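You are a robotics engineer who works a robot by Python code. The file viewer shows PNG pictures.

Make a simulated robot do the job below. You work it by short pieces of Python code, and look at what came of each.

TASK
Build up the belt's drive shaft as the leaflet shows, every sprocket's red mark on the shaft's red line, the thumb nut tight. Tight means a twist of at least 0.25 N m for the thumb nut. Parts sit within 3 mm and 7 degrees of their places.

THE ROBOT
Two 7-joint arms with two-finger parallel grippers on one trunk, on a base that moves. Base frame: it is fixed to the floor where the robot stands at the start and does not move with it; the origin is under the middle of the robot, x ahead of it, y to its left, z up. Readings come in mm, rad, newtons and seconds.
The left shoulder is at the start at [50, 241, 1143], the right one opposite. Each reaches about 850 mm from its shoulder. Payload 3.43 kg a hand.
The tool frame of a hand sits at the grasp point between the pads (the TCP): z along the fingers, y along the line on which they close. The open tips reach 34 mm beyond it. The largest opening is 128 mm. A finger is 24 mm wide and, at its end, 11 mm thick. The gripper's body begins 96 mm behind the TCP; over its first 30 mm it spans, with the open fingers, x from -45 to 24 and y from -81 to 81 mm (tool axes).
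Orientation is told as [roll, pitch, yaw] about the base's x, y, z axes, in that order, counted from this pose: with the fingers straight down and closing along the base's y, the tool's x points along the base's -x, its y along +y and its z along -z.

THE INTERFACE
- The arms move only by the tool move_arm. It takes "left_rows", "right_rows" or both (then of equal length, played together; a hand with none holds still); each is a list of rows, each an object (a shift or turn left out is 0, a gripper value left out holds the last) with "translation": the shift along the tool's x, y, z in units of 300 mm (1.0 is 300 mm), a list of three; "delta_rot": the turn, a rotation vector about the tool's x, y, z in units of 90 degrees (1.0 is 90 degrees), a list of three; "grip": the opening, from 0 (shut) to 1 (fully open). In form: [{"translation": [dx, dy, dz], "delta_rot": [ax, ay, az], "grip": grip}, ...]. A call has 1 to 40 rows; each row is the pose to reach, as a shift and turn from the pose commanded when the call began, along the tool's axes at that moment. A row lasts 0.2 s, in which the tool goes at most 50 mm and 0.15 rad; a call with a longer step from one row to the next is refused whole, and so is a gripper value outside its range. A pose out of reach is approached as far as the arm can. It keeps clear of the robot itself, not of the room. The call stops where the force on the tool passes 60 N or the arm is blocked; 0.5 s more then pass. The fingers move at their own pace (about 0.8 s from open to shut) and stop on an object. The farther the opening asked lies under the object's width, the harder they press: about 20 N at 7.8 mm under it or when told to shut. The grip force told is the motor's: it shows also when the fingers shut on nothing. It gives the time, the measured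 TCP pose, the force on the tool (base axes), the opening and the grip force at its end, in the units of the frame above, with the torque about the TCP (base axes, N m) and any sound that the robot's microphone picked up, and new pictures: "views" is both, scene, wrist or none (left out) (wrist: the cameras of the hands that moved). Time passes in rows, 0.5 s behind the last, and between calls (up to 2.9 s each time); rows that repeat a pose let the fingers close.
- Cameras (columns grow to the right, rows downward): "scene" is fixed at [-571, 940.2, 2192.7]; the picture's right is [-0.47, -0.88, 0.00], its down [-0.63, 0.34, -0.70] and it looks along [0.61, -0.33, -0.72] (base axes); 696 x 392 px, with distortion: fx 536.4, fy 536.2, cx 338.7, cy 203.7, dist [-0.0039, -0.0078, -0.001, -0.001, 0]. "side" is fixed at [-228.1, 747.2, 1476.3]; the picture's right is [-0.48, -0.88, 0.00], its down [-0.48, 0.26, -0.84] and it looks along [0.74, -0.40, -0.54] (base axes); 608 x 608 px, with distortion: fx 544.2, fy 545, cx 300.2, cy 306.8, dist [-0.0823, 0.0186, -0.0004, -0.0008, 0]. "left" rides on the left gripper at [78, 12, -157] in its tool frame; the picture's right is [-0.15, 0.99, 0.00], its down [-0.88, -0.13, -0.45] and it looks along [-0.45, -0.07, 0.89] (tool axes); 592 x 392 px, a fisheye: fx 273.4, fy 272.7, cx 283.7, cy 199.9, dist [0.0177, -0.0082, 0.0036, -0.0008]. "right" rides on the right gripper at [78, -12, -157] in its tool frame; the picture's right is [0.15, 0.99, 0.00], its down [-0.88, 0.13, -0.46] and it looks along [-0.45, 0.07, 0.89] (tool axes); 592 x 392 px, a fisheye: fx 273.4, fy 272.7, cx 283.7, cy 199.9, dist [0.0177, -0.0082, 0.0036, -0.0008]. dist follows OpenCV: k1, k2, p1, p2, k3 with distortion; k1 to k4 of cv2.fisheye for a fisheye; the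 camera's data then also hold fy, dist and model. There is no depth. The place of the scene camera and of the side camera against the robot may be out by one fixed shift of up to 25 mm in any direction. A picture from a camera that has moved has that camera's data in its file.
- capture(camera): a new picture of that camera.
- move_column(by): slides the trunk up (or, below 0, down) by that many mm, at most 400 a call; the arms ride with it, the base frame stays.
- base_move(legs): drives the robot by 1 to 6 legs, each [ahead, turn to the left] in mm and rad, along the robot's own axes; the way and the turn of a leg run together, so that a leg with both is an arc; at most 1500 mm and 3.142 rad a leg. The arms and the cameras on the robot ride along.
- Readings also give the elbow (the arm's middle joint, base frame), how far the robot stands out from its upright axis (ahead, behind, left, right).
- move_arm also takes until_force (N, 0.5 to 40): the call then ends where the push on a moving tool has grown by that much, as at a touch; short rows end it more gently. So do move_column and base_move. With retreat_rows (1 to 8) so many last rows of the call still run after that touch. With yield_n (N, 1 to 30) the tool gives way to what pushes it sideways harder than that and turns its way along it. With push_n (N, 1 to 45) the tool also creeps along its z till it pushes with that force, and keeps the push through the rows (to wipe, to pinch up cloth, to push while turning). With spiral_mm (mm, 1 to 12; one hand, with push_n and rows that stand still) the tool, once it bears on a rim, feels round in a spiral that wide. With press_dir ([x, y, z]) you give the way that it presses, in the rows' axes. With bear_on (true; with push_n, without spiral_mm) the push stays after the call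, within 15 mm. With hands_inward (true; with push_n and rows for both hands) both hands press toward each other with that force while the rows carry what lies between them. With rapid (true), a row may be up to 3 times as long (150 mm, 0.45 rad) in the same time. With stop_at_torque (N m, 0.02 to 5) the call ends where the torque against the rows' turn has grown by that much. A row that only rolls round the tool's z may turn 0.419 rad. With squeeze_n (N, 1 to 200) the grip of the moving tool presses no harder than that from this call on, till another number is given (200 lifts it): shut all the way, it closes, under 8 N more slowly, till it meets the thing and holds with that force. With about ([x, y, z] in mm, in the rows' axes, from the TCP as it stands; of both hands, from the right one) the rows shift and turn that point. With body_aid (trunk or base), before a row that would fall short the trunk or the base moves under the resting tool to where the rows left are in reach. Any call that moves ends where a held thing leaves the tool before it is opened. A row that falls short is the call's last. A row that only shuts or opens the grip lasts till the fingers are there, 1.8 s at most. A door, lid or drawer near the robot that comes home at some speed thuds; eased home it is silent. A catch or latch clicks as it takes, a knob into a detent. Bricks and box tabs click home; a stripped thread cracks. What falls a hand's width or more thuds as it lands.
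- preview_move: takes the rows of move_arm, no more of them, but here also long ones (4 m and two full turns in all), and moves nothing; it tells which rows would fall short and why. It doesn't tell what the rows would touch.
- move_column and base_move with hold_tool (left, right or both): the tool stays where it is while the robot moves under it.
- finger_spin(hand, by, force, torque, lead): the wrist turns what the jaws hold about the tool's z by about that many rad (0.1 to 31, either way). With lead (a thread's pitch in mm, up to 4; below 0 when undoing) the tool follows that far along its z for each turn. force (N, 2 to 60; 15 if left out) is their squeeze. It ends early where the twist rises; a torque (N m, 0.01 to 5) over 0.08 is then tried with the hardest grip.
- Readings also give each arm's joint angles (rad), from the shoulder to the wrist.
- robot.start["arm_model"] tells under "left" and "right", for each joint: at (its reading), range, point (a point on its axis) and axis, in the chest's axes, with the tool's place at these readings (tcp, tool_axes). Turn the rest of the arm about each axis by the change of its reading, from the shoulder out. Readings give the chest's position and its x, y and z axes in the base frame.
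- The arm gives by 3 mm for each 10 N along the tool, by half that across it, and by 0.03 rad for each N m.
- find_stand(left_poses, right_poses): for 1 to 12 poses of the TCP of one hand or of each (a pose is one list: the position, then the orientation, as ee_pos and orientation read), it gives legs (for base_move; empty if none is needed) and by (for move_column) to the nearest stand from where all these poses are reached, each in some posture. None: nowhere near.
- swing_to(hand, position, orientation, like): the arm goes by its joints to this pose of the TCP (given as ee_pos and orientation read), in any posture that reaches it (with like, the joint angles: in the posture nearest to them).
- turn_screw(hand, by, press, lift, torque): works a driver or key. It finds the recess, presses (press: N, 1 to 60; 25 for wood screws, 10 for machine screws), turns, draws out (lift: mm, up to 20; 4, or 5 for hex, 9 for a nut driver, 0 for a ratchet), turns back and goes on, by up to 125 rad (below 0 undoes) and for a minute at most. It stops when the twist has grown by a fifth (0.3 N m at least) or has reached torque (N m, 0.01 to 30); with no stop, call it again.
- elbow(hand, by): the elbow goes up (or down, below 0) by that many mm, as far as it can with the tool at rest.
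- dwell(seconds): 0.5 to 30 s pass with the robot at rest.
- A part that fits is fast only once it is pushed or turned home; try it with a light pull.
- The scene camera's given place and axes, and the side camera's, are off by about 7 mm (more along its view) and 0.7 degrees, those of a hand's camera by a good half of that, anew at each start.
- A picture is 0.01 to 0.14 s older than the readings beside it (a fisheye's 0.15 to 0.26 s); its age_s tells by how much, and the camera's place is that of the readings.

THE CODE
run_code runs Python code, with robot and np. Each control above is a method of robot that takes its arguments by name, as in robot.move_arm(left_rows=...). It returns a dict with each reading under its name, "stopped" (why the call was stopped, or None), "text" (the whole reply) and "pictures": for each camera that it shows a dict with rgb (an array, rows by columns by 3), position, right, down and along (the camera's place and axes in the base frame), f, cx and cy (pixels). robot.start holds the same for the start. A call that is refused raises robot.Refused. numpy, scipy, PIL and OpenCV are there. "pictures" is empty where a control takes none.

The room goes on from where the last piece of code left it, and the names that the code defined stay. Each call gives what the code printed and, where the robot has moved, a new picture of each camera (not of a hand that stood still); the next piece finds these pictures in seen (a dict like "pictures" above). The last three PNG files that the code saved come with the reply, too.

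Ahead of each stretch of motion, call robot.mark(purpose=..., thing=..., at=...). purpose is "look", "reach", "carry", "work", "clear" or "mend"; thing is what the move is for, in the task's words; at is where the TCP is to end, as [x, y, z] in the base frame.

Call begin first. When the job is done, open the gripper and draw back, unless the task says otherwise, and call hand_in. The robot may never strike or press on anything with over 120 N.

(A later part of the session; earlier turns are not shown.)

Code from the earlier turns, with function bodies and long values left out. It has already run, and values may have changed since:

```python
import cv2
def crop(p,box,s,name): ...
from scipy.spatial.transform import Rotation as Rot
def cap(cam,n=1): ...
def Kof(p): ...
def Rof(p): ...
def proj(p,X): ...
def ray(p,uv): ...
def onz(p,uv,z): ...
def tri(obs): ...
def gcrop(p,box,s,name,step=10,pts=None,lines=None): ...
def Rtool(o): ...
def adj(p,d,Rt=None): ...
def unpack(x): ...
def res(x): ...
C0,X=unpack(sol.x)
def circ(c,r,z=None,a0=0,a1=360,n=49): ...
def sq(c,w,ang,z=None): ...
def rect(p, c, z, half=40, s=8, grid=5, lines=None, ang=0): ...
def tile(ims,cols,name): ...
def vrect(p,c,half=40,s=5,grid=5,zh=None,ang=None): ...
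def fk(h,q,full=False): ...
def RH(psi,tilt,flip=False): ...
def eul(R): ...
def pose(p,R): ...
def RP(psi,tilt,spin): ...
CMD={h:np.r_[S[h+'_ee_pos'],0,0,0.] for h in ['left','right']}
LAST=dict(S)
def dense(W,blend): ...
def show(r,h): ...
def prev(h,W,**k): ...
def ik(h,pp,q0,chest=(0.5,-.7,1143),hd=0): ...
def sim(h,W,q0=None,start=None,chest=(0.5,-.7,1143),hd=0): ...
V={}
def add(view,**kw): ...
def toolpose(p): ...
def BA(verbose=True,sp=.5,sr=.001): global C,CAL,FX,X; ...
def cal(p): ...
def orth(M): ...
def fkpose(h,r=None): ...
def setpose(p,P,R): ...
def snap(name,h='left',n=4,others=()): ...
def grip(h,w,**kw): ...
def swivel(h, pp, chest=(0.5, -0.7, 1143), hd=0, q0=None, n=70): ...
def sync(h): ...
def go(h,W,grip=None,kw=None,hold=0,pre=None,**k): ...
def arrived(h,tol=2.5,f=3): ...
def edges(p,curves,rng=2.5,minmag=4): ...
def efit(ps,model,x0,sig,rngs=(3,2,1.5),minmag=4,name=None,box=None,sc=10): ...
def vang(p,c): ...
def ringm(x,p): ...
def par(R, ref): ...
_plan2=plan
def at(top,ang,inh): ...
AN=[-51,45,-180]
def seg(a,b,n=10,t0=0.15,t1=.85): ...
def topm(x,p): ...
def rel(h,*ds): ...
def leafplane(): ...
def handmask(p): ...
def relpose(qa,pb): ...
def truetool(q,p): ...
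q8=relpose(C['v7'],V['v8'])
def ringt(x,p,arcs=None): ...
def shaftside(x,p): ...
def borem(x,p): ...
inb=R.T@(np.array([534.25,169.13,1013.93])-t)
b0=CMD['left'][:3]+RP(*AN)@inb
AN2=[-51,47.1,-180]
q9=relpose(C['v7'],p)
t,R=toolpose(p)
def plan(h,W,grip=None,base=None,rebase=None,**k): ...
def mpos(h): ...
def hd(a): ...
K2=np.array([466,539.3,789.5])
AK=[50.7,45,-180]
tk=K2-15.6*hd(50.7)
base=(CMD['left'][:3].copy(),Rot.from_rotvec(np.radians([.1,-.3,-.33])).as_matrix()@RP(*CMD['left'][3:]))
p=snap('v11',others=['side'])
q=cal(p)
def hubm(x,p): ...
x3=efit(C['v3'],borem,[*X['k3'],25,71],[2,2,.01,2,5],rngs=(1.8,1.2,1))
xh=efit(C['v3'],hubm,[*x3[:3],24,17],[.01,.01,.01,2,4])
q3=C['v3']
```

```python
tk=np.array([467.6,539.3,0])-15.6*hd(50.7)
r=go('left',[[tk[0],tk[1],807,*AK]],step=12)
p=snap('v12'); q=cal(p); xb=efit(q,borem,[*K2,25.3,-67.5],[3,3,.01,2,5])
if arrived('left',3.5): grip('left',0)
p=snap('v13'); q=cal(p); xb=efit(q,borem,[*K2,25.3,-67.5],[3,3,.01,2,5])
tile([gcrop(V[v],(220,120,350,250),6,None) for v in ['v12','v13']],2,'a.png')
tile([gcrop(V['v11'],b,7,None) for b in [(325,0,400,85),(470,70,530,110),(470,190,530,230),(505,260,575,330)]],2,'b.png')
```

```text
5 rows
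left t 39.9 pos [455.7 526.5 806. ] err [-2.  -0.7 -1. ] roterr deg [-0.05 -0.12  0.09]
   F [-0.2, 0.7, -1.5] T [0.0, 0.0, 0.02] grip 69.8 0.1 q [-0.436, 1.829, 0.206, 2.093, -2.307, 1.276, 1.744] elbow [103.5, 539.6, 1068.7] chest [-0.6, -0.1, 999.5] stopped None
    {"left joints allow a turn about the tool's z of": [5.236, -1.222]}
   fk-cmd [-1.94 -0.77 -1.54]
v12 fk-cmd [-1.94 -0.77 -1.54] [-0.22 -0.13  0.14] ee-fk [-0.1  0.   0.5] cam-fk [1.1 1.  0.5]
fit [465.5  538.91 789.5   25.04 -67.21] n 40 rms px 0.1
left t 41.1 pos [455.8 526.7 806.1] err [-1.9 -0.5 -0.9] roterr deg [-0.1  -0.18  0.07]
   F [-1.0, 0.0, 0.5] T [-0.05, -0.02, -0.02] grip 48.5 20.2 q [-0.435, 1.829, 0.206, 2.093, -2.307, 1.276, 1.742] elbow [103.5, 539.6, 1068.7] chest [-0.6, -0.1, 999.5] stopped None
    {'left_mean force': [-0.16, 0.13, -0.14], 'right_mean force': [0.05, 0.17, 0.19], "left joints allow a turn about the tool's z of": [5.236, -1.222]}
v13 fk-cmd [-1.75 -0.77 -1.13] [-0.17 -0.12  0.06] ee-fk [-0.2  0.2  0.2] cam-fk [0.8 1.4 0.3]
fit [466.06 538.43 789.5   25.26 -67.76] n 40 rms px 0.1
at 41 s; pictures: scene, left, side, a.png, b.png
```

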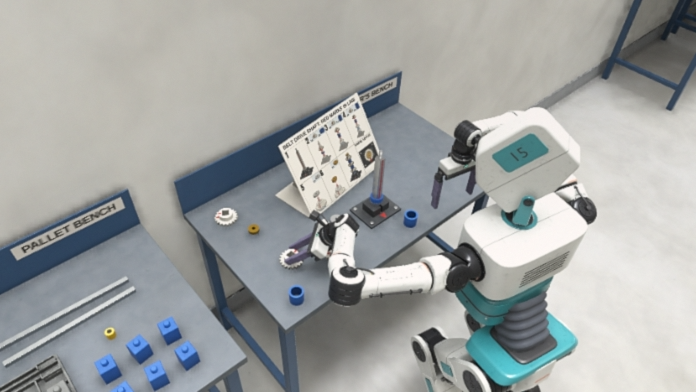

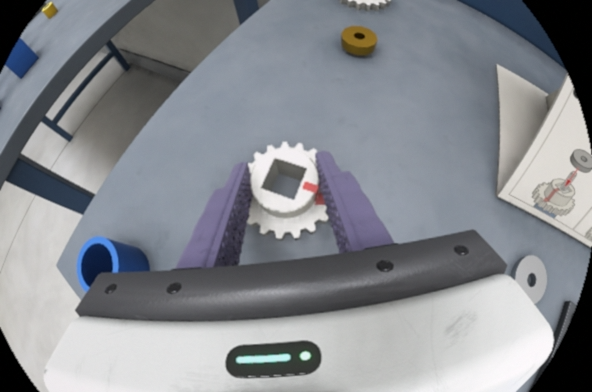

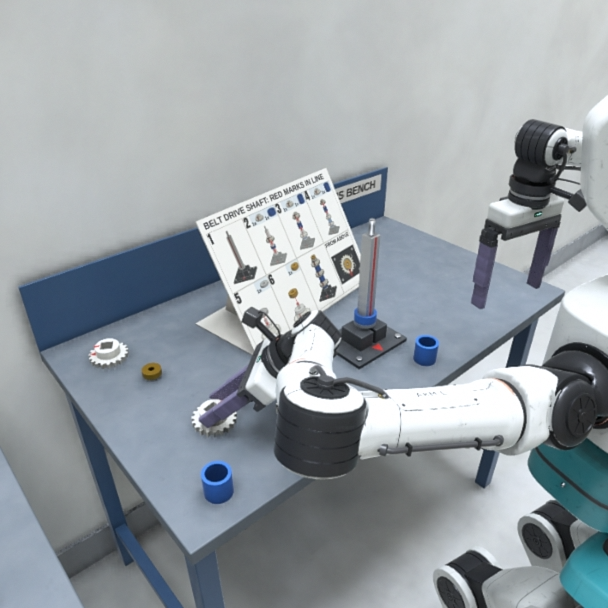

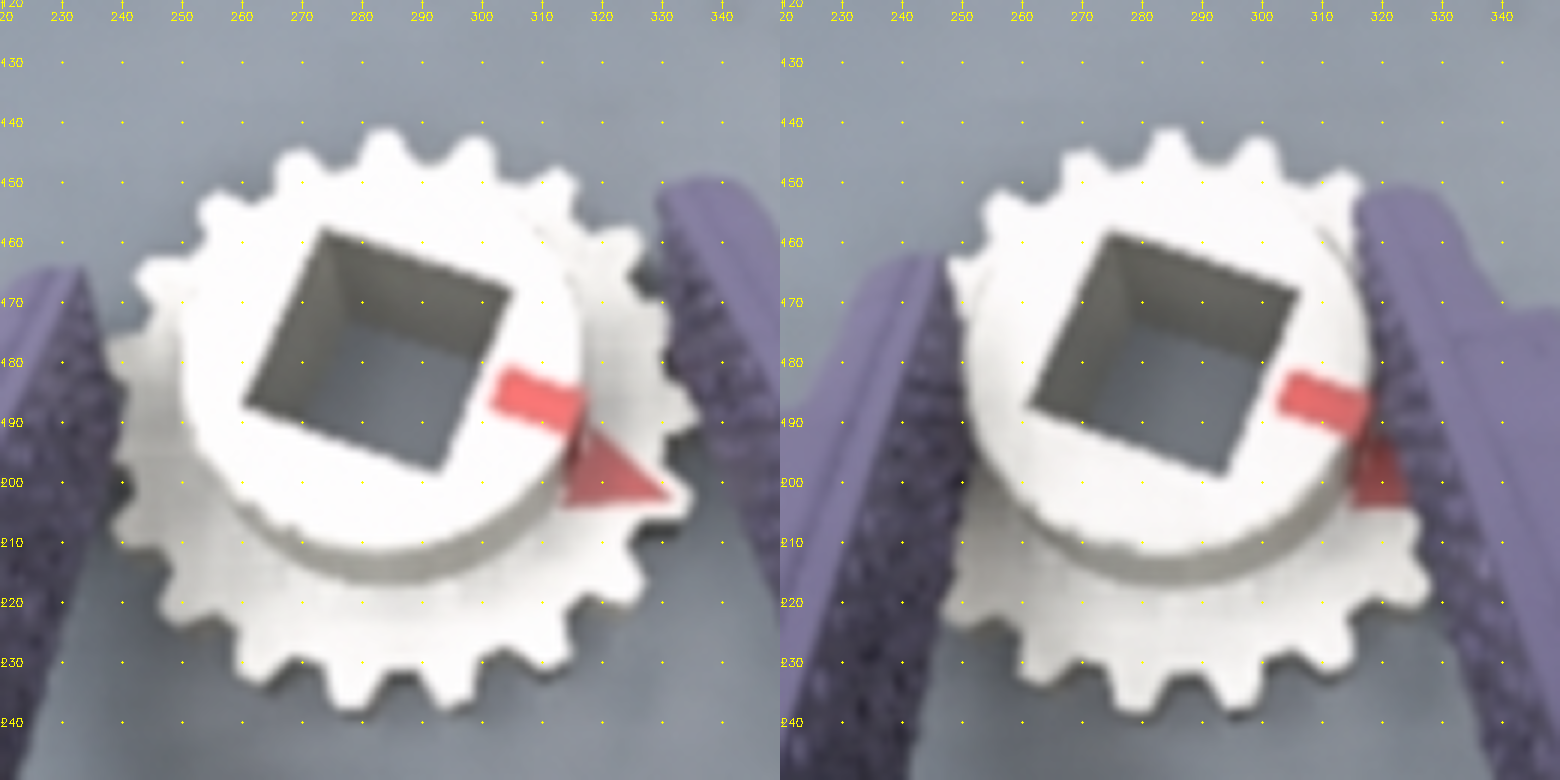

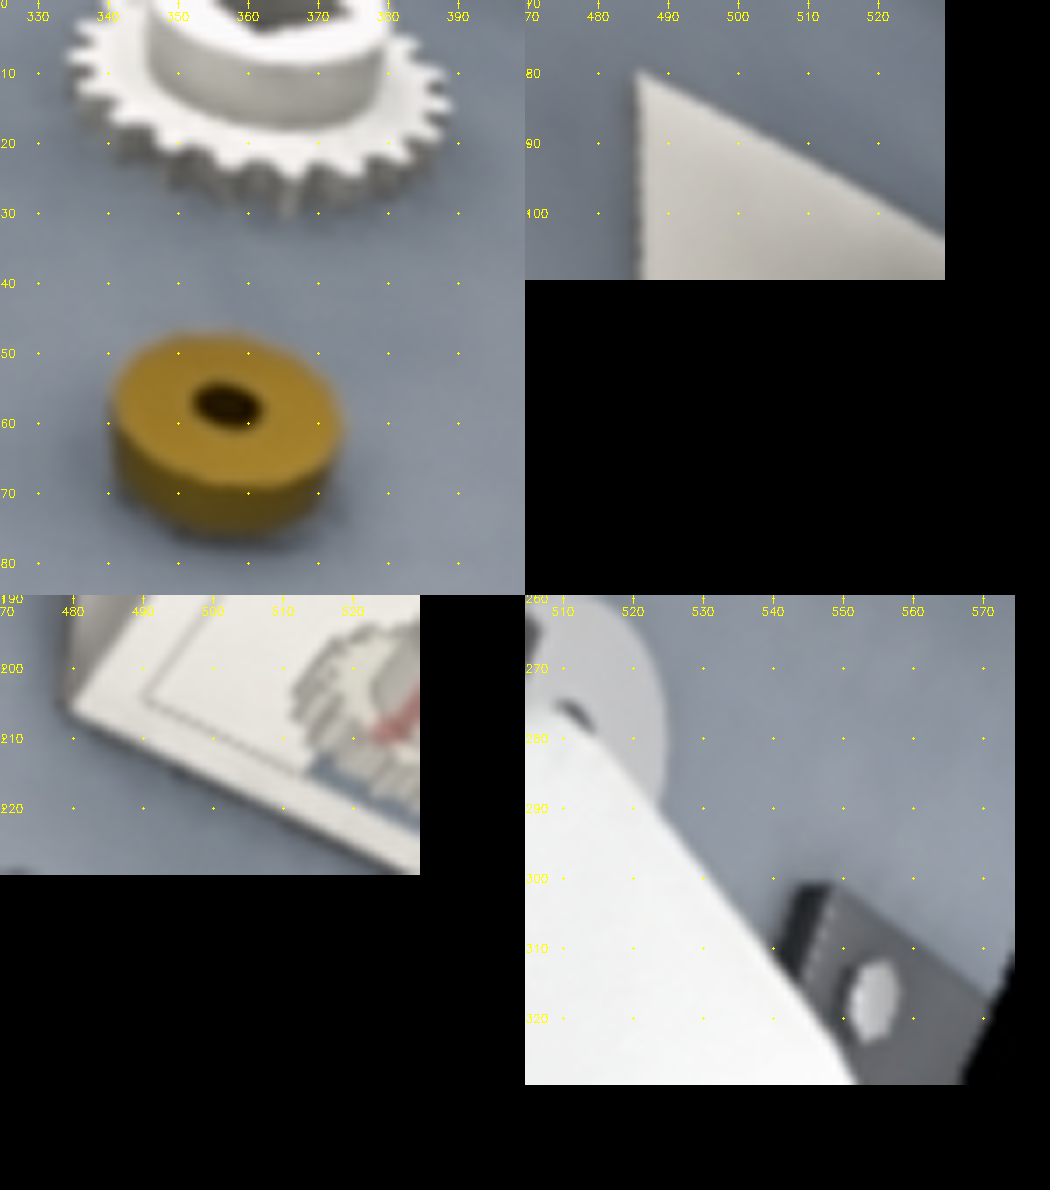

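```python
add('v11',nut=(357.1,57.6),lf2=(485.5,79.5),lf1=(479.3,206.3),b3=(554.5,317.6),pc3=(548.7,300.7))
for v in ['v11','v12']:
    q=cal(V[v]); x=efit(q,borem,[*K2,25.3,-67.5],[3,3,.01,2,5]); add(v,k2=tuple(proj(q,x[:3])[0]))
def addc(v,k,r_,a0=0,a1=360,rngs=(2.5,1.5,1.2)):
    q=cal(V[v]); x=efit(q,lambda x,p:[circ(x[:3],x[3],None,a0,a1,30)],[*X[k],r_],[3,3,.01,1 if a1-a0>300 else .1],rngs=rngs); add(v,**{k:tuple(proj(q,x[:3])[0])})
addc('v12','nut',5.5); addc('v12','wash',6.5); addc('v10','spA',17.8); add('v10',b2=(353.8,166.3))
BA(sp=.6,sr=.002)
cen=np.mean([X[k] for k in ['b1','b2','b3','b4']],0); print(cen)
q=cal(V['v13']); t,R=toolpose(V['v13'])
zk=X['k2'][2]-(C['v12']['position']-cal(V['v12'])['position'])[2]+.2
xb=efit(q,borem,[*K2[:2],zk,25.3,-67.5],[3,3,.01,2,5])
HK=28.5
inb=R.T@(xb[:3]-[0,0,HK]-t); print(inb)
SH=np.array([534.,168.7])
AN=[50.7+(-168.2-xb[4]),45,-180]; print(AN)
robot.mark(purpose='carry',thing='first sprocket',at=[524,181,883])
r=go('left',[CMD['left']+[0,0,70,0,0,0],at([510,250,1070],[-35,45,-180],inb),at([*SH,1058],AN,inb)],blend=[45,45],hold=1)
p=snap('v14',others=['side'])
tile([gcrop(V[v],(220,120,350,250),6,None) for v in ['v13','v14']],2,'a.png')
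```

```text
fit [465.83 539.08 789.5   25.15 -67.99] n 40 rms px 0.14
fit [465.5  538.91 789.5   25.04 -67.21] n 40 rms px 0.1
fit [643.03 601.25 776.41   5.69] n 30 rms px 0.07
fit [555.18 319.51 767.21   6.15] n 30 rms px 0.08
fit [423.13  90.87 803.7   17.85] n 30 rms px 0.08
left rms 0.24 [] [ 0.174   0.013  -0.027   0.     -0.0017  0.0027]
r1 rms 0.11 [] [-0.3067 -0.0061  0.0414 -0.0001  0.001  -0.0002]
right rms 0.25 [] [ 0.083   0.1366 -0.0904  0.0006 -0.0011 -0.0001]
scene rms 0.13 [] 
side rms 0.26 [('pc3', array([-0.1, -0.9])), ('lf1', array([0.8, 0.1]))] 
v1 rms 0.17 [] [-0.0196  0.2058  0.0897  0.0002 -0.0004 -0.0003]
v10 rms 0.06 [] [ 0.3107  0.1829 -0.0158  0.0005 -0.0009 -0.0003]
v11 rms 0.09 [] [ 0.2973 -0.3593  0.515  -0.0006  0.0007  0.0026]
v12 rms 0.09 [] [ 0.0802 -0.3375 -0.624  -0.002  -0.0011 -0.0001]
v2 rms 0.09 [] [ 0.1293  0.2066  0.3218  0.0005  0.0011 -0.0015]
v3 rms 0.09 [] [-0.1164  0.1096 -0.7568 -0.0001 -0.     -0.0009]
v6 rms 0.14 [] [-0.1235  0.2744  0.2093  0.002  -0.     -0.0004]
v7 rms 0.11 [] [ 0.1964 -0.3506  0.1791 -0.0015 -0.001  -0.0005]
fing left [[-0.4, -0.1], [0.7, -0.7], [-0.1, 0.2], [0.0, 0.2]]
fing right [[0.3, 0.2], [0.1, 0.1], [0.1, -0.3], [-0.2, -0.1]]
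fing v1 [[-0.5, -0.0], [-0.3, -0.0], [-0.5, -0.0], [0.4, 0.6]]
cal {'left': array([-1.4017,  5.5565,  1.3548, -0.0036, -0.0075, -0.0007]), 'right': array([ 1.7652,  0.375 ,  4.006 ,  0.0015, -0.006 ,  0.0013])} [0.3791 0.4833 1.129  0.0017 0.0015 0.0015] [-12.14  -0.01  -6.22   1.2   -0.21  -0.31]
b1 [477.5 218.4 773.1] [0.6 0.5 1.4]
b2 [502.8 101.1 773.1] [0.7 0.5 1.4]
b3 [565.7 237.  773.1] [0.6 0.5 1.4]
b4 [590.5 119.3 773.1] [0.8 0.7 1.4]
wash [556.6 318.9 767.5] [0.6 0.5 1.4]
spA [422.5  90.8 804. ] [0.6 0.5 1.3]
spB [316.  590.6 803.9] [0.8 0.8 1.3]
k1 [419.6 392.5 789.3] [0.6 0.5 1.3]
k2 [466.3 539.3 789.3] [0.6 0.5 1.3]
k3 [750.4 666.7 789.3] [1.1 0.9 1.3]
nut [646.2 602.8 776.1] [0.8 0.6 1.4]
spS [647.8 500.2 777.8] [0.9 0.4 1.7]
arrow [477.5 157.  768.3] [0.6 0.5 1.4]
pc1 [460.1 229.5 768.1] [0.8 0.6 1.4]
pc2 [491.4  84.4 768.1] [0.7 0.6 1.4]
pc3 [576.7 254.1 768.1] [0.6 0.5 1.4]
lf1 [595.6 393.7 762.8] [1.1 0.6 1.9]
lf2 [774.4 465.  763.1] [1.7 0.6 2. ]
lf3 [748.3   0.3 763.5] [1.9 1.9 2.9]
lf4 [ 884.5   57.5 1026. ] [4.3 2.3 2.5]
tc [ 462.2 -420.7  749.9] [ 1.5 29.3 21.4]
[534.12420504 168.9643882  773.11581502]
fit [466.23 538.58 788.77  25.39 -67.62] n 40 rms px 0.1
[-20.97568094   0.121018    43.4844049 ]
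[np.float64(-49.881601609851614), 45, -180]
17 rows
left t 45.0 pos [ 522.9  181.  1102.6] err [-0.9  0.1 -1. ] roterr deg [-0.12  0.    0.21]
   F [0.6, -0.5, -0.5] T [0.0, -0.02, 0.02] grip 48.5 19.5 q [-0.518, 2.306, 0.958, 1.583, -0.716, 1.047, -0.288] elbow [171.6, 461.8, 1187.6] chest [0.5, -0.1, 1003.2] stopped None
    {"left joints allow a turn about the tool's z of": [2.793, -3.665]}
   fk-cmd [-0.52 -0.96  0.68]
v14 fk-cmd [-0.52 -0.96  0.68] [-0.07 -0.08  0.22] ee-fk [-0.4  1.  -1.7] cam-fk [ 0.6 -0.2  0.5]
at 45 s; pictures: scene, left, side, a.png
```

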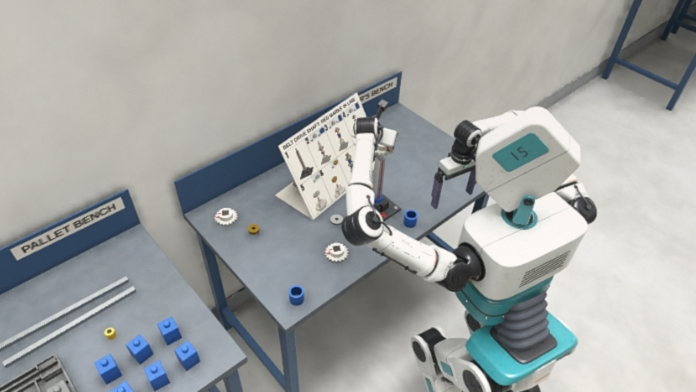

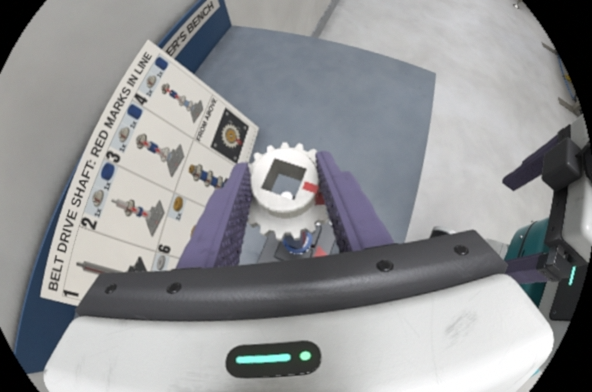

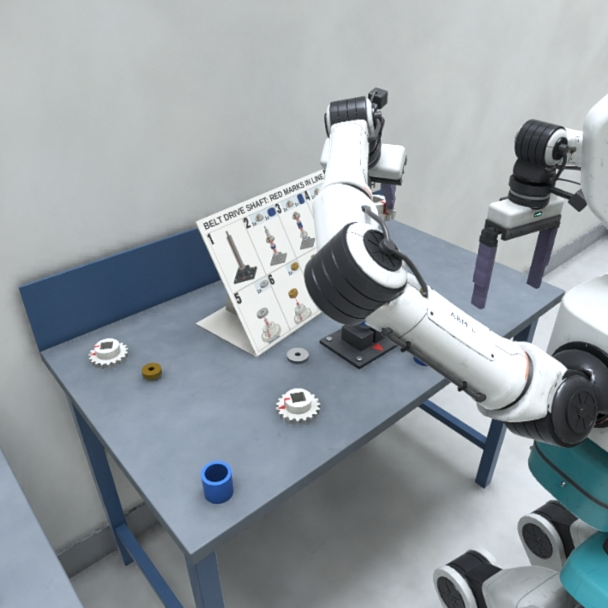

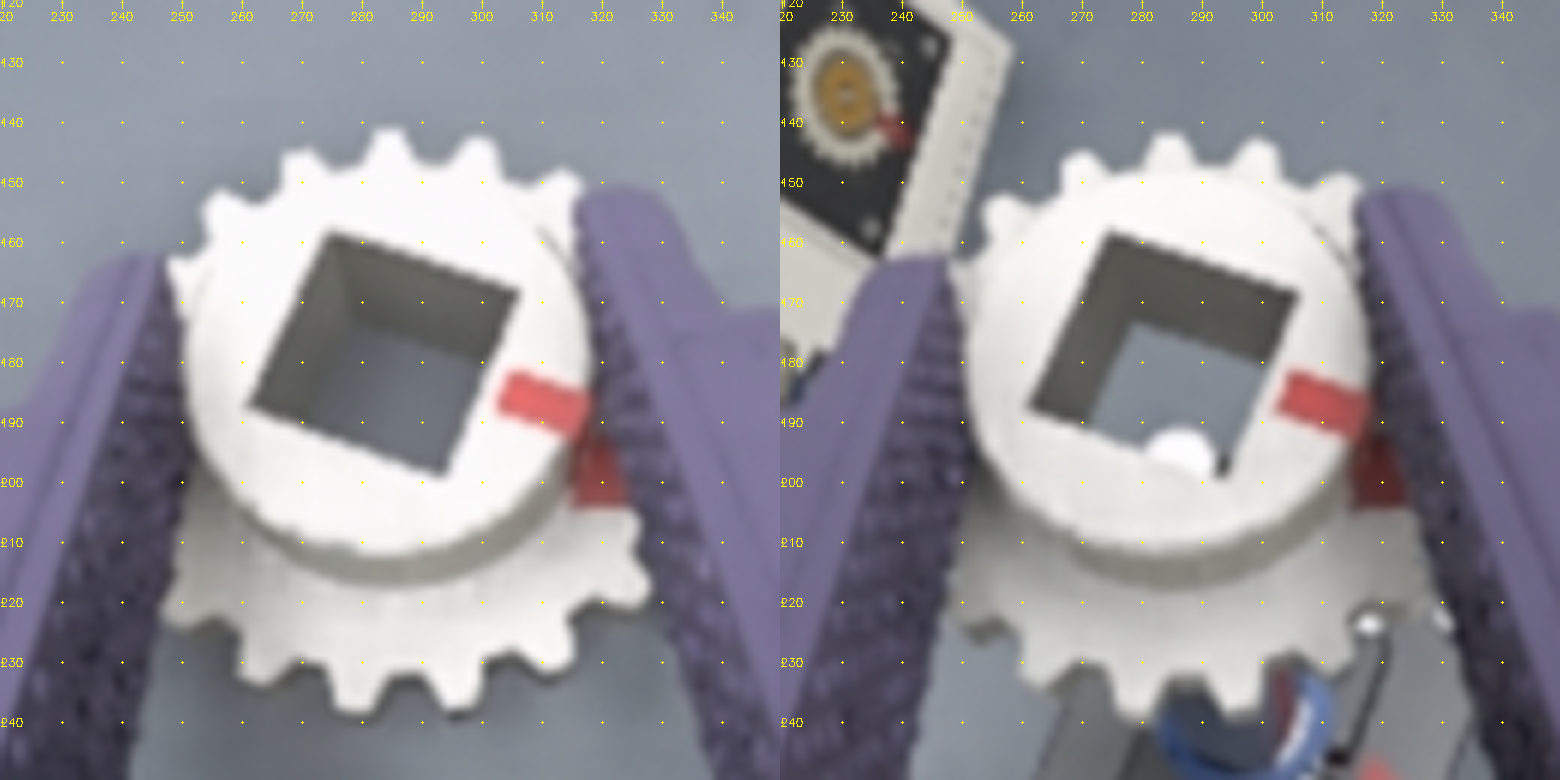

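```python
def boret(x,p):
    # x: top centre(3), width, yaw, height, tilt x, tilt y
    Rr=Rot.from_rotvec(np.radians([x[6],x[7],0])).as_matrix(); s=sq([0,0,0],x[3],x[4]); b=s-[0,0,x[5]]
    return [c@Rr.T+x[:3] for c in [seg(s[i],s[i+1],12) for i in range(4)]+[seg(b[2],b[3],10,.3,.88),seg(b[3],b[0],10,.12,.55)]]
xa=efit(cal(V['v13']),boret,[*xb[:3],25.3,xb[4]+180,28.5,0,0],[3,3,.01,2,5,5,.01,.01],rngs=(2,1.3,1),minmag=1.5)
q=cal(V['v14']); t,R=toolpose(V['v14']); top=t+R@inb+[0,0,HK]
xc=efit(q,boret,[*top,xa[3],11.8,xa[5],0,0],[3,3,.3,2,5,.01,5,5],rngs=(2,1.3,1),name='b.png'); print(top)
r=go('left',[at([*SH,1020],AN,inb)],step=12,hold=1)
p=snap('v15'); q=relpose(C['v7'],p); t,R=truetool(q,p); print('bottom',t+R@inb,np.degrees(Rot.from_matrix(R@RP(*AN).T).as_rotvec()).round(2))
q=cal(p); t,R=toolpose(p); print('bottom fk',t+R@inb)
gcrop(p,(250,145,320,215),14,'a.png',0,lines=[proj(q,sq(t+R@inb,21.6,11.8,1015)),proj(q,circ(t+R@inb,5,1046))])
```

```text
fit [466.23 538.59 788.77  25.4  112.54  29.65   0.     0.  ] n 65 rms px 0.16
fit [ 533.26  167.96 1087.21   25.33   11.8    29.65   -0.38   -1.01] n 68 rms px 0.14
[ 533.59044235  167.72330666 1087.2082385 ]
6 rows
left t 46.4 pos [ 522.1  180.3 1066.2] err [-1.7 -0.6  0.6] roterr deg [-0.12  0.    0.21]
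   F [0.4, -0.2, -0.8] T [0.01, 0.07, -0.01] grip 48.5 20.1 q [-0.538, 2.262, 0.913, 1.681, -0.757, 0.956, -0.281] elbow [167.2, 470.7, 1173.7] chest [0.4, -0.1, 1003.2] stopped None
    {"left joints allow a turn about the tool's z of": [2.793, -3.665]}
   fk-cmd [-0.18 -0.51  0.9 ]
v15 fk-cmd [-0.18 -0.51  0.9 ] [-0.21  0.04  0.27] ee-fk [-1.6 -0.1 -0.3] cam-fk [-0.  -0.4 -2. ]
204 med 0.0452940223999434 sd [0.1374 0.1791 0.0883 0.0003 0.0004 0.0003]
bottom [ 532.89586723  167.87621226 1019.42868737] [-0.19  0.09  0.17]
bottom fk [ 533.84304243  168.06727509 1020.93740443]
at 46 s; pictures: scene, left, side, b.png, a.png
```

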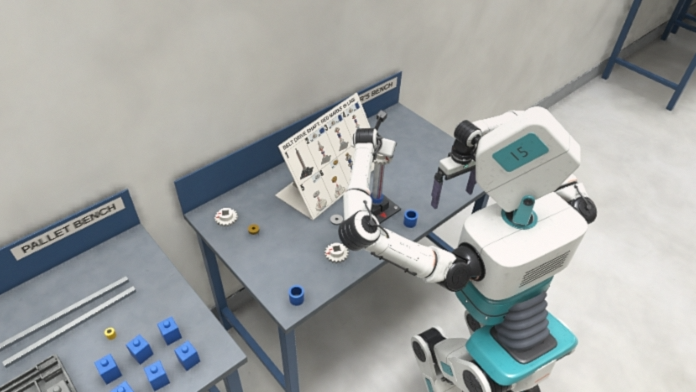

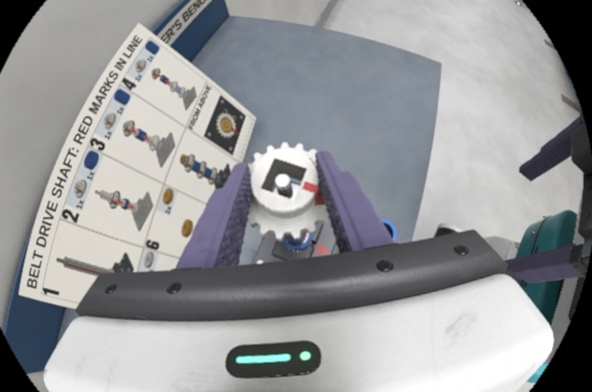

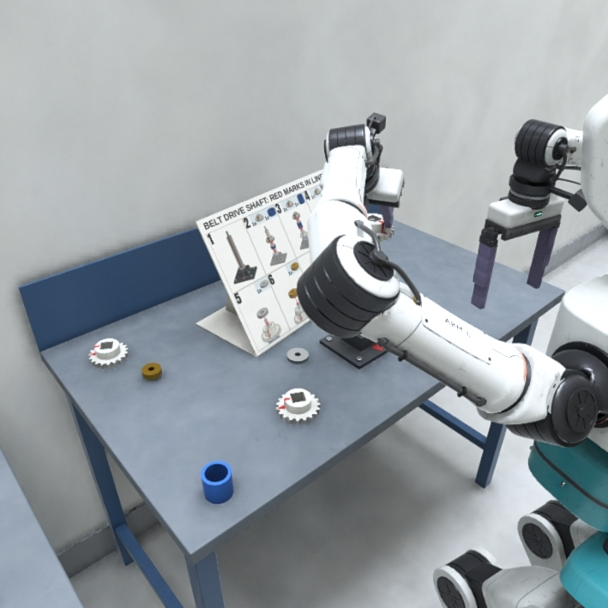

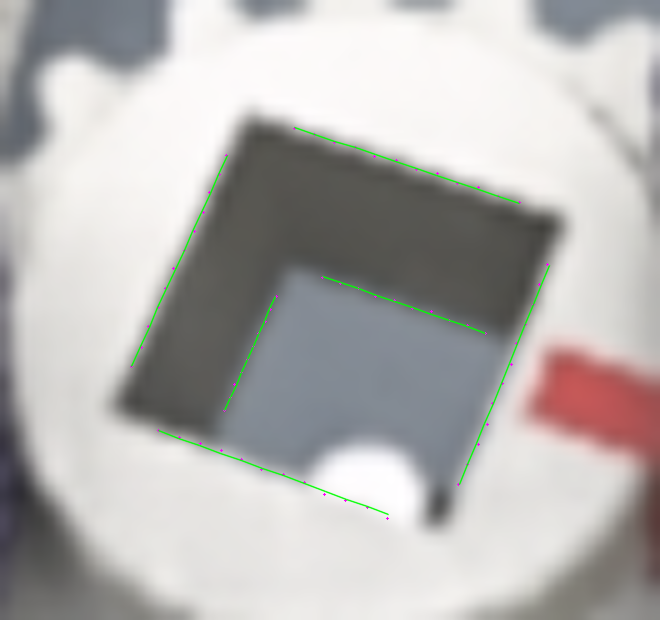

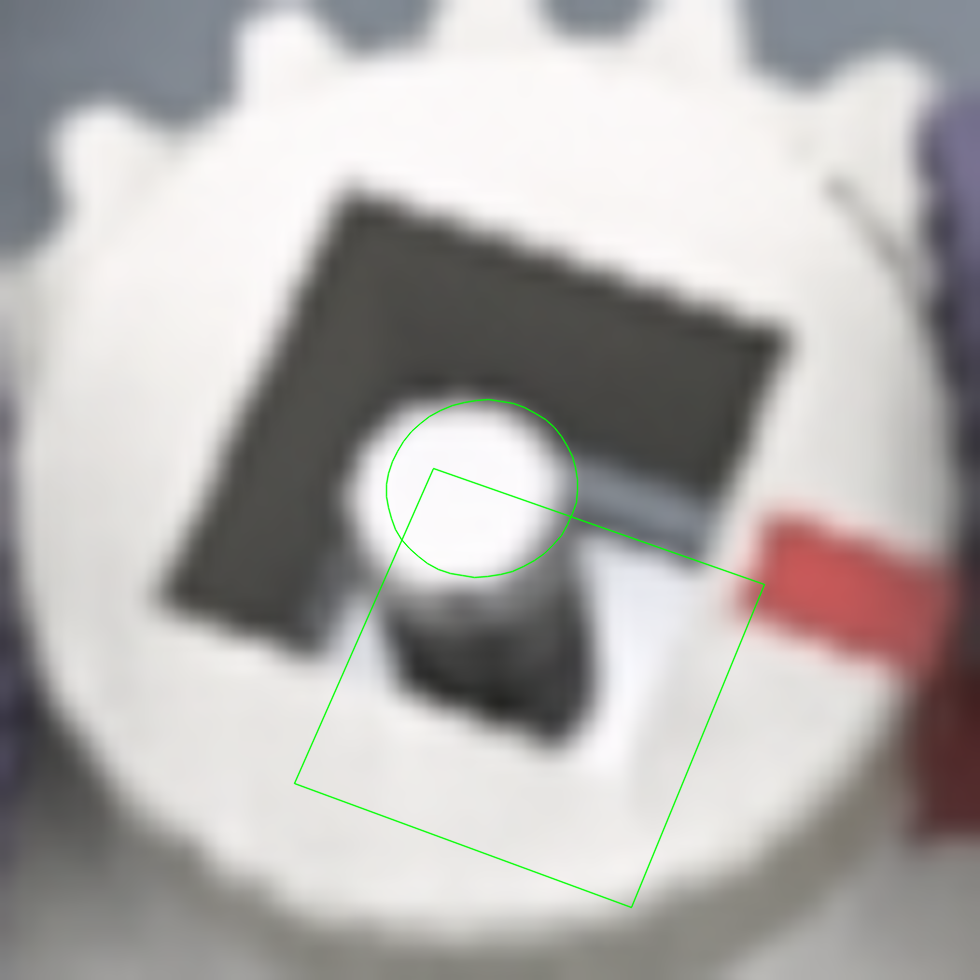

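```python
studm=lambda x,p:[circ(x[:3],x[3],None,n=30)]
q9=relpose(C['v7'],V['v9']); q15=relpose(C['v7'],V['v15']); q14=relpose(C['v7'],V['v14']); q6=relpose(C['v7'],V['v6'])
for q in [q6,C['v7'],q9,q15]:
    xs=efit(q,studm,[534,168.8,1046,5],[3,3,.01,1],rngs=(2,1.3,1))
for q in [C['v7'],q9]: efit(q,topm,[534,168.8,1015.3,21.6,11.85],[3,3,.01,2,3],rngs=(2,1.3,1))
t,R=truetool(q15,V['v15']); top=t+R@inb+[0,0,HK]
def boret2(x,p):
    Rr=Rot.from_rotvec(np.radians([x[6],x[7],0])).as_matrix(); s=sq([0,0,0],x[3],x[4]); b=s-[0,0,x[5]]
    return [c@Rr.T+x[:3] for c in [seg(s[0],s[1],6,.08,.28),seg(s[1],s[2],6,.68,.92),seg(s[2],s[3],12),seg(s[3],s[0],12),seg(b[2],b[3],8,.26,.48)]]
xc=efit(q15,boret2,[*top,xa[3],11.8,xa[5],0,0],[3,3,.3,.1,5,.01,.5,.5],rngs=(2,1.3,1)); print(top)
# outline of the teeth: change between table and carried
def outl(v):
    g=cv2.cvtColor(V[v]['rgb'],cv2.COLOR_RGB2GRAY); print(v,g[138:146,284],g[234:243,278],g[234:243,296])
for v in ['v13','v14','v15']: outl(v)
```

```text
204 med 0.04874989379629824 sd [0.1335 0.1621 0.0893 0.0003 0.0004 0.0003]
204 med 0.0452940223999434 sd [0.1374 0.1791 0.0883 0.0003 0.0004 0.0003]
204 med 0.10383512649472948 sd [0.2038 0.262  0.1214 0.0005 0.0005 0.0004]
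204 med 0.14778725227503742 sd [0.2768 0.2987 0.1673 0.0005 0.0006 0.0005]
fit [ 533.67  169.03 1046.      5.02] n 30 rms px 0.17
fit [ 533.57  169.36 1046.      5.21] n 30 rms px 0.14
fit [ 533.47  169.27 1046.      5.1 ] n 26 rms px 0.22
fit [ 533.46  169.35 1046.      5.3 ] n 30 rms px 0.14
fit [ 533.61  169.3  1015.3    21.56   11.66] n 38 rms px 0.11
fit [ 533.64  169.19 1015.3    21.59   12.49] n 38 rms px 0.12
fit [ 532.76  168.06 1047.8    25.29   11.83   29.65   -0.61   -0.06] n 44 rms px 0.12
[ 532.89586723  167.87621226 1047.92868737]
v13 [154 152 158 192 235 250 251 251] [231 233 234 220 164 113 102 111 115] [247 247 238 201 120  84 108 128 133]
v14 [134 133 133 148 190 237 244 243] [218 221 223 215 188 155 126 102  91] [226 228 226 205 152 118  96  75  71]
v15 [133 133 135 151 192 236 245 244] [220 224 225 215 184 144 108  80  68] [225 228 226 202 139  97  75  57  54]
at 46 s; pictures: none, as the robot has not moved
```

```python
c0=CMD['left'].copy()
r=go('left',rel('left',[.7,1.3,-.5],[.7,1.3,-16]),step=1.5,blend=.01,kw=dict(until_force=4),hold=2)
p=snap('v16'); q=relpose(C['v7'],p); t,R=truetool(q,p); print('bottom',t+R@inb,np.degrees(Rot.from_matrix(R@RP(*AN).T).as_rotvec()).round(2))
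gcrop(p,(250,145,320,215),12,'a.png',0,lines=[proj(q,sq(t+R@inb,21.6,11.8,1015)),proj(q,circ(t+R@inb,5,1046))])
```

```text
15 rows
left t 49.5 pos [ 523.7  182.6 1050.1] err [-0.8  0.4  0.5] roterr deg [-0.01  0.05  0.25]
   F [-0.3, 0.0, -1.6] T [0.01, 0.01, -0.03] grip 48.5 20.2 q [-0.548, 2.246, 0.892, 1.716, -0.777, 0.92, -0.284] elbow [168.8, 472.0, 1171.8] chest [0.4, -0.1, 1003.2] stopped None
    {'left_mean force': [-0.03, -0.25, -1.05], 'right_mean force': [0.5, 0.08, 0.5], "left joints allow a turn about the tool's z of": [2.967, -3.665]}
   fk-cmd [-0.31 -0.5   0.7 ]
v16 fk-cmd [-0.31 -0.5   0.7 ] [-0.01 -0.03  0.19] ee-fk [-0.5  0.9 -0.2] cam-fk [ 0.2  0.7 -0.2]
204 med 0.04029795084926491 sd [0.1294 0.1619 0.0857 0.0003 0.0004 0.0003]
bottom [ 533.99704535  169.13458963 1003.25800428] [-0.17  0.07  0.16]
at 50 s; pictures: scene, left, side, a.png
```

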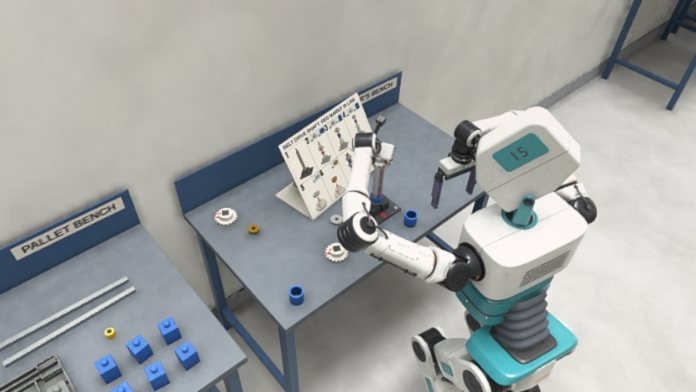

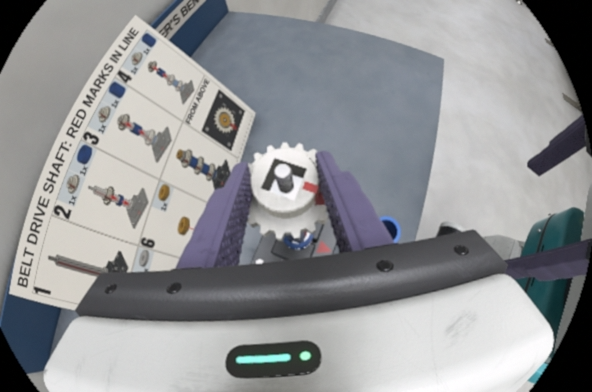

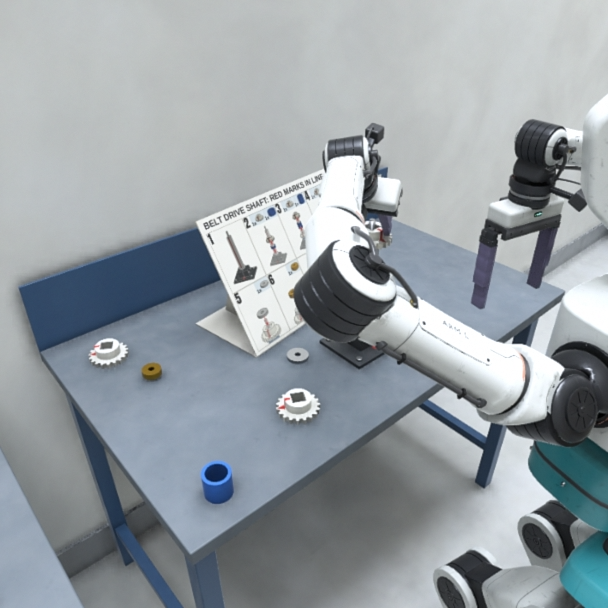

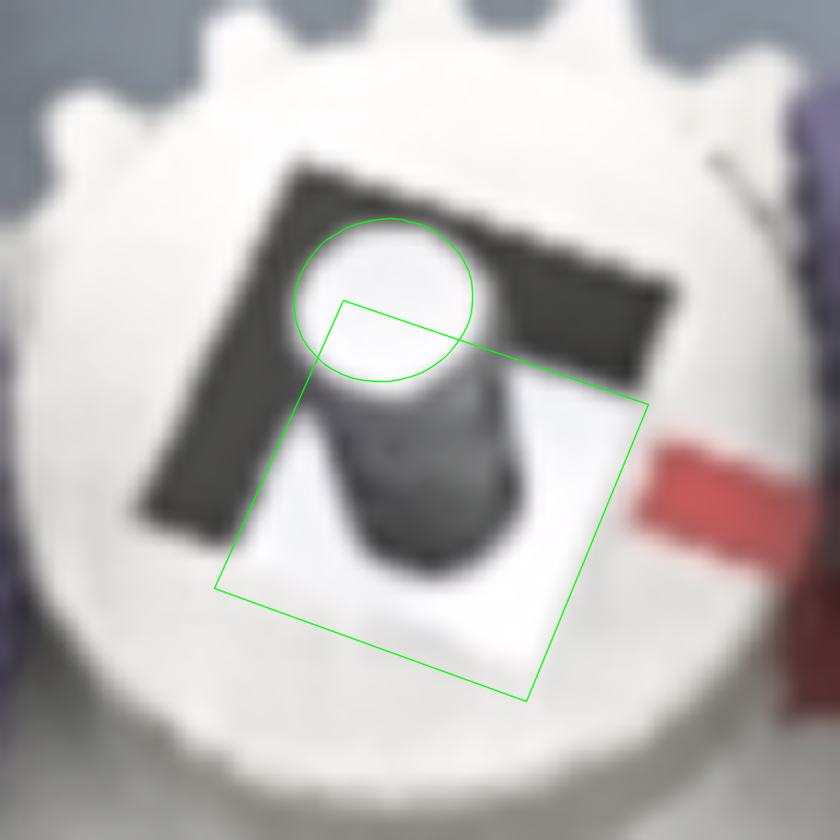

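```python
r=go('left',rel('left',[0,.1,-169]),step=5.2,kw=dict(until_force=7))
p=snap('v17',others=['side']); q=cal(p); t,R=toolpose(p); print(t+R@inb)
gcrop(p,(200,100,380,260),6,'a.png',0)
```

```text
35 rows
left t 57.4 pos [523.3 181.9 884.6] err [-1.2 -0.4  4. ] roterr deg [-0.14 -0.07  0.19]
   F [-0.6, 0.6, 0.5] T [-0.01, 0.0, 0.0] grip 48.5 19.9 q [-0.766, 2.161, 0.719, 1.951, -1.044, 0.525, -0.25] elbow [189.4, 489.9, 1124.4] chest [-0.4, -0.4, 1003.3] stopped stopped in row 35 (left hand): the force on the tool changed by as much as was asked; the commanded pose now lies on the row's line, as far along as the tool got
    {"left joints allow a turn about the tool's z of": [2.793, -4.363], 'stopped in row 35 (left hand)': "the force on the tool changed by as much as was asked; the commanded pose now lies on the row's line, as far along as the tool got"}
   fk-cmd [-1.05 -0.72  4.17]
v17 fk-cmd [-1.05 -0.72  4.17] [-0.06 -0.07  0.18] ee-fk [-0.2  0.3 -0.2] cam-fk [2.3 1.3 0.8]
[533.7408857  169.3618016  839.19662706]
at 57 s; pictures: scene, left, side, a.png
```

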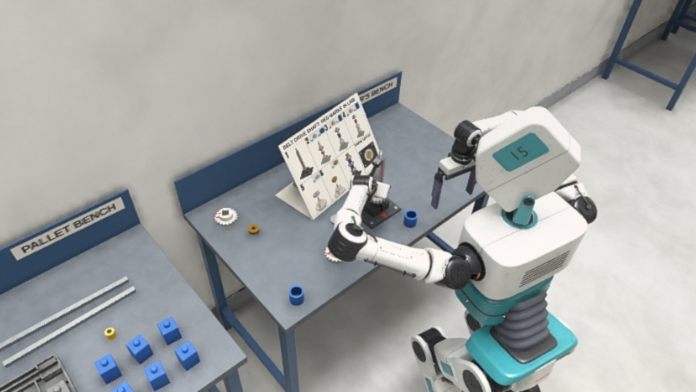

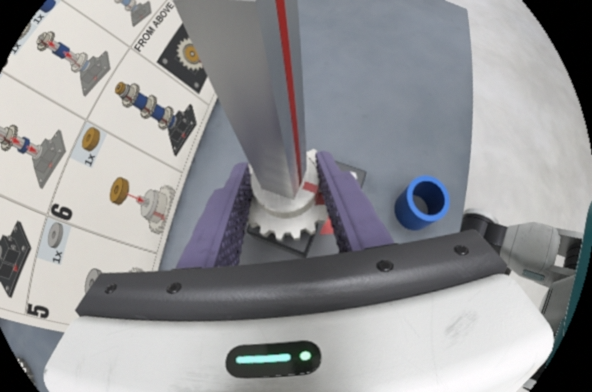

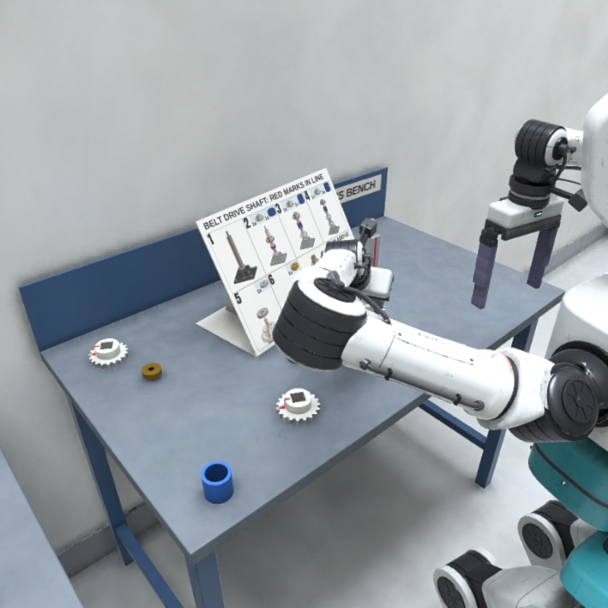

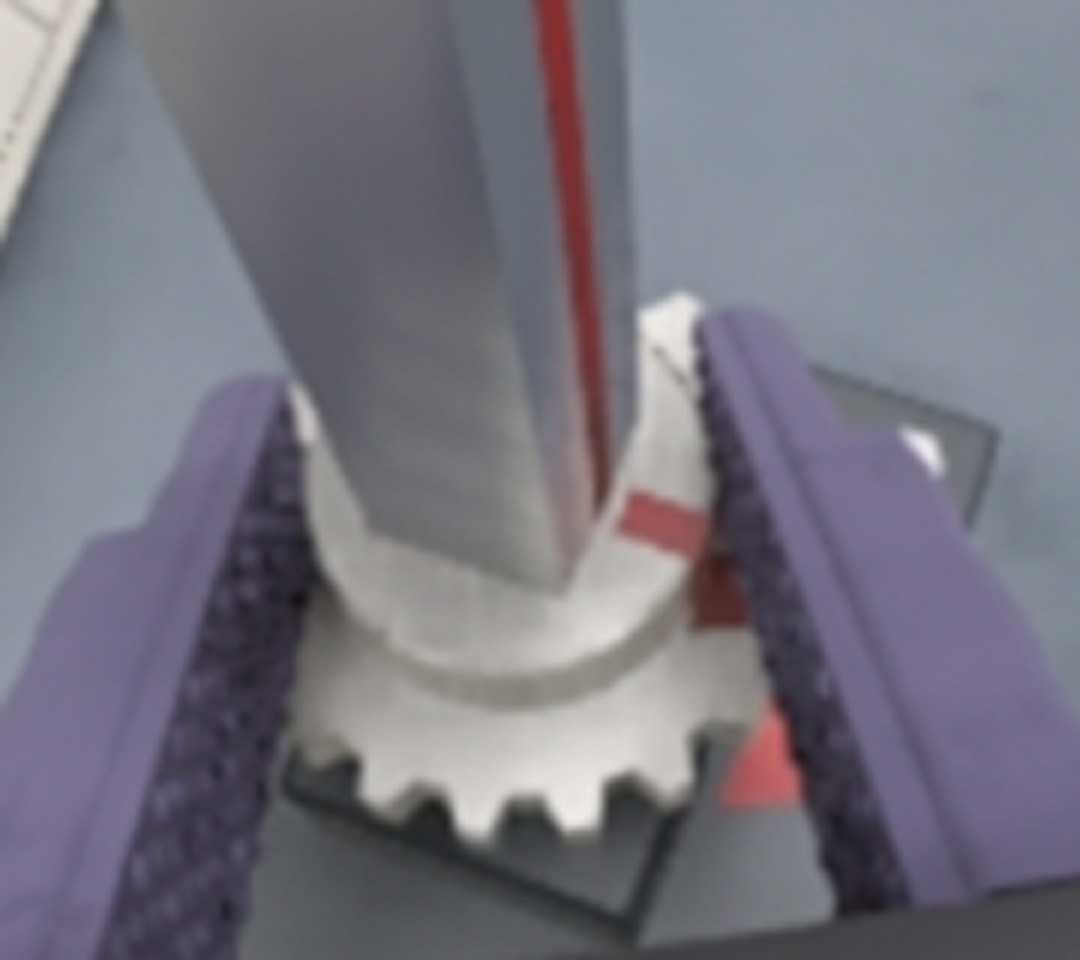

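```python
CMD['left'][2]=mpos('left')[2]-.5
SB=X['spB'].copy()
for psi in (-15,0,15):
    AB=[psi,45,-180]; tb=SB-15.6*hd(psi)
    W=[CMD['left']+np.r_[-75*hd(-50)+[0,0,25],0,0,0],[tb[0],tb[1]-10,905,*AB],[tb[0],tb[1],811,*AB],[tb[0],tb[1],900,*AB],[500,260,1130,-35,45,-180],[524,181,1115,-50,45,-180],[524,181,915,-50,45,-180]]
    sim('left',W,chest=(0,0,1003)); prev('left',W,blend=1)
```

```text
[ 476.32764698  239.80256445  909.17631938  -49.88160161   45.         -180.        ] [-0.56  1.87  0.67  2.05 -1.08  0.77 -0.32] [ 118.  533. 1083.]
[ 300.88254591  584.6826091   905.          -15.           45.         -180.        ] [-0.41  0.93  1.4   1.83 -1.58  1.83 -0.52] [-14. 502. 847.]
[ 300.88254591  594.6826091   811.          -15.           45.         -180.        ] [-0.43  0.74  1.28  1.81 -1.69  1.7  -0.73] [-35. 465. 805.]
[ 300.88254591  594.6826091   900.          -15.           45.         -180.        ] [-0.41  0.93  1.39  1.79 -1.59  1.83 -0.56] [-14. 502. 847.]
[ 500.  260. 1130.  -35.   45. -180.] [-0.47  2.12  1.1   1.64 -0.99  1.24  0.01] [ 138.  497. 1156.]
[ 524.  181. 1115.  -50.   45. -180.] [-0.65  2.27  1.18  1.54 -0.84  1.15 -0.22] [ 186.  466. 1169.]
[ 524.  181.  915.  -50.   45. -180.] [-0.88  2.09  0.97  1.93 -1.13  0.7  -0.17] [ 187.  502. 1103.]
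13 every row is in reach
[ 476.32764698  239.80256445  909.17631938  -49.88160161   45.         -180.        ] [-0.56  1.87  0.67  2.05 -1.08  0.77 -0.32] [ 118.  533. 1083.]
[ 300.3509888   580.64503199  905.            0.           45.         -180.        ] [-0.42  0.86  1.41  2.03 -1.73  1.78 -0.25] [-22. 490. 831.]
[ 300.3509888   590.64503199  811.            0.           45.         -180.        ] [-0.44  0.65  1.28  2.01 -1.85  1.62 -0.45] [-46. 443. 787.]
[ 300.3509888   590.64503199  900.            0.           45.         -180.        ] [-0.42  0.86  1.4   1.99 -1.74  1.77 -0.28] [-23. 489. 831.]
[ 500.  260. 1130.  -35.   45. -180.] [-0.48  2.12  1.11  1.64 -1.    1.24  0.01] [ 139.  497. 1155.]
[ 524.  181. 1115.  -50.   45. -180.] [-0.66  2.27  1.19  1.54 -0.85  1.16 -0.22] [ 187.  466. 1168.]
[ 524.  181.  915.  -50.   45. -180.] [-0.88  2.09  0.98  1.93 -1.14  0.71 -0.17] [ 187.  502. 1101.]
13 every row is in reach
[ 476.32764698  239.80256445  909.17631938  -49.88160161   45.         -180.        ] [-0.56  1.87  0.67  2.05 -1.08  0.77 -0.32] [ 118.  533. 1083.]
[ 300.88254591  576.60745489  905.           15.           45.         -180.        ] [-0.42  0.84  1.37  2.2  -1.91  1.77  0.05] [-25. 485. 825.]
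[ 300.88254591  586.60745489  811.           15.           45.         -180.        ] [-0.47  0.59  1.23  2.19 -2.05  1.56 -0.14] [-55. 429. 779.]
[ 300.88254591  586.60745489  900.           15.           45.         -180.        ] [-0.43  0.83  1.37  2.16 -1.92  1.75  0.01] [-27. 483. 824.]
[ 500.  260. 1130.  -35.   45. -180.] [-0.48  2.12  1.11  1.64 -1.    1.24  0.01] [ 139.  497. 1155.]
[ 524.  181. 1115.  -50.   45. -180.] [-0.66  2.27  1.19  1.54 -0.85  1.16 -0.22] [ 187.  466. 1168.]
[ 524.  181.  915.  -50.   45. -180.] [-0.88  2.09  0.98  1.93 -1.14  0.71 -0.17] [ 187.  502. 1101.]
13 every row is in reach
at 57 s; pictures: scene, side
```

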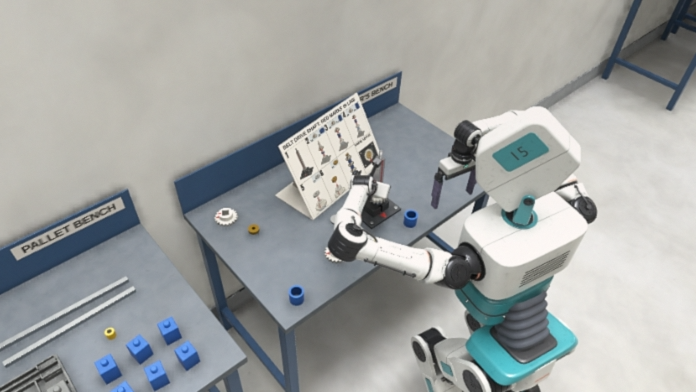

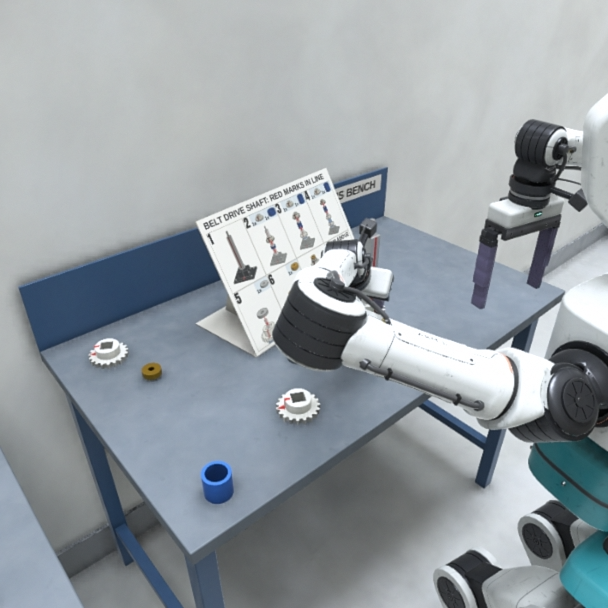

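```python
robot.mark(purpose='clear',thing='first sprocket',at=[476,240,909])
grip('left',70)
AB=[0,45,-180]; tb=SB-15.6*hd(0)
robot.mark(purpose='reach',thing='first long spacer',at=[float(tb[0]),float(tb[1]),811])
r=go('left',[CMD['left']+np.r_[-75*hd(-50)+[0,0,25],0,0,0],[tb[0]+3,tb[1]-8,900,*AB],[tb[0]+.5,tb[1]+.5,853,*AB]],blend=30,hold=1)
p=snap('v18',others=['side']); q=cal(p)
x=efit(q,ringm,[*SB,18,23.5,44],[3,3,.01,1,1,3],name='b.png')
gcrop(V['v18_side'],(335,270,395,345),12,'a.png',0)
```

```text
left t 58.1 pos [523.2 181.9 884.6] err [-1.3 -0.4  0.4] roterr deg [-0.14 -0.07  0.19]
   F [0.5, -0.8, -0.2] T [0.01, 0.02, 0.03] grip 69.5 0.0 q [-0.766, 2.161, 0.719, 1.951, -1.044, 0.525, -0.25] elbow [189.4, 489.9, 1124.4] chest [-0.4, -0.4, 1003.3] stopped None
    {'left_mean force': [-0.19, 0.04, 0.34], 'right_mean force': [-0.08, -0.14, 0.12], "left joints allow a turn about the tool's z of": [2.793, -4.363]}
15 rows
left t 61.3 pos [300.1 590.3 852.8] err [-0.8 -0.8 -0.2] roterr deg [-0.12  0.02 -0.27]
   F [-0.5, 0.3, 0.2] T [0.02, 0.01, 0.0] grip 69.5 0.1 q [-0.475, 0.747, 1.347, 2.014, -1.777, 1.66, -0.367] elbow [-42.7, 464.9, 811.8] chest [-0.4, -0.4, 1003.7] stopped None
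    {"left joints allow a turn about the tool's z of": [2.618, -3.491]}
   fk-cmd [-1.35 -1.27 -0.23]
v18 fk-cmd [-1.35 -1.27 -0.23] [ 0.    0.01 -0.23] ee-fk [0.6 0.4 0. ] cam-fk [1.1 1.2 0.1]
fit [315.45 591.   803.93  17.77  23.45  42.69] n 94 rms px 0.12
at 61 s; pictures: scene, left, side, b.png, a.png
```

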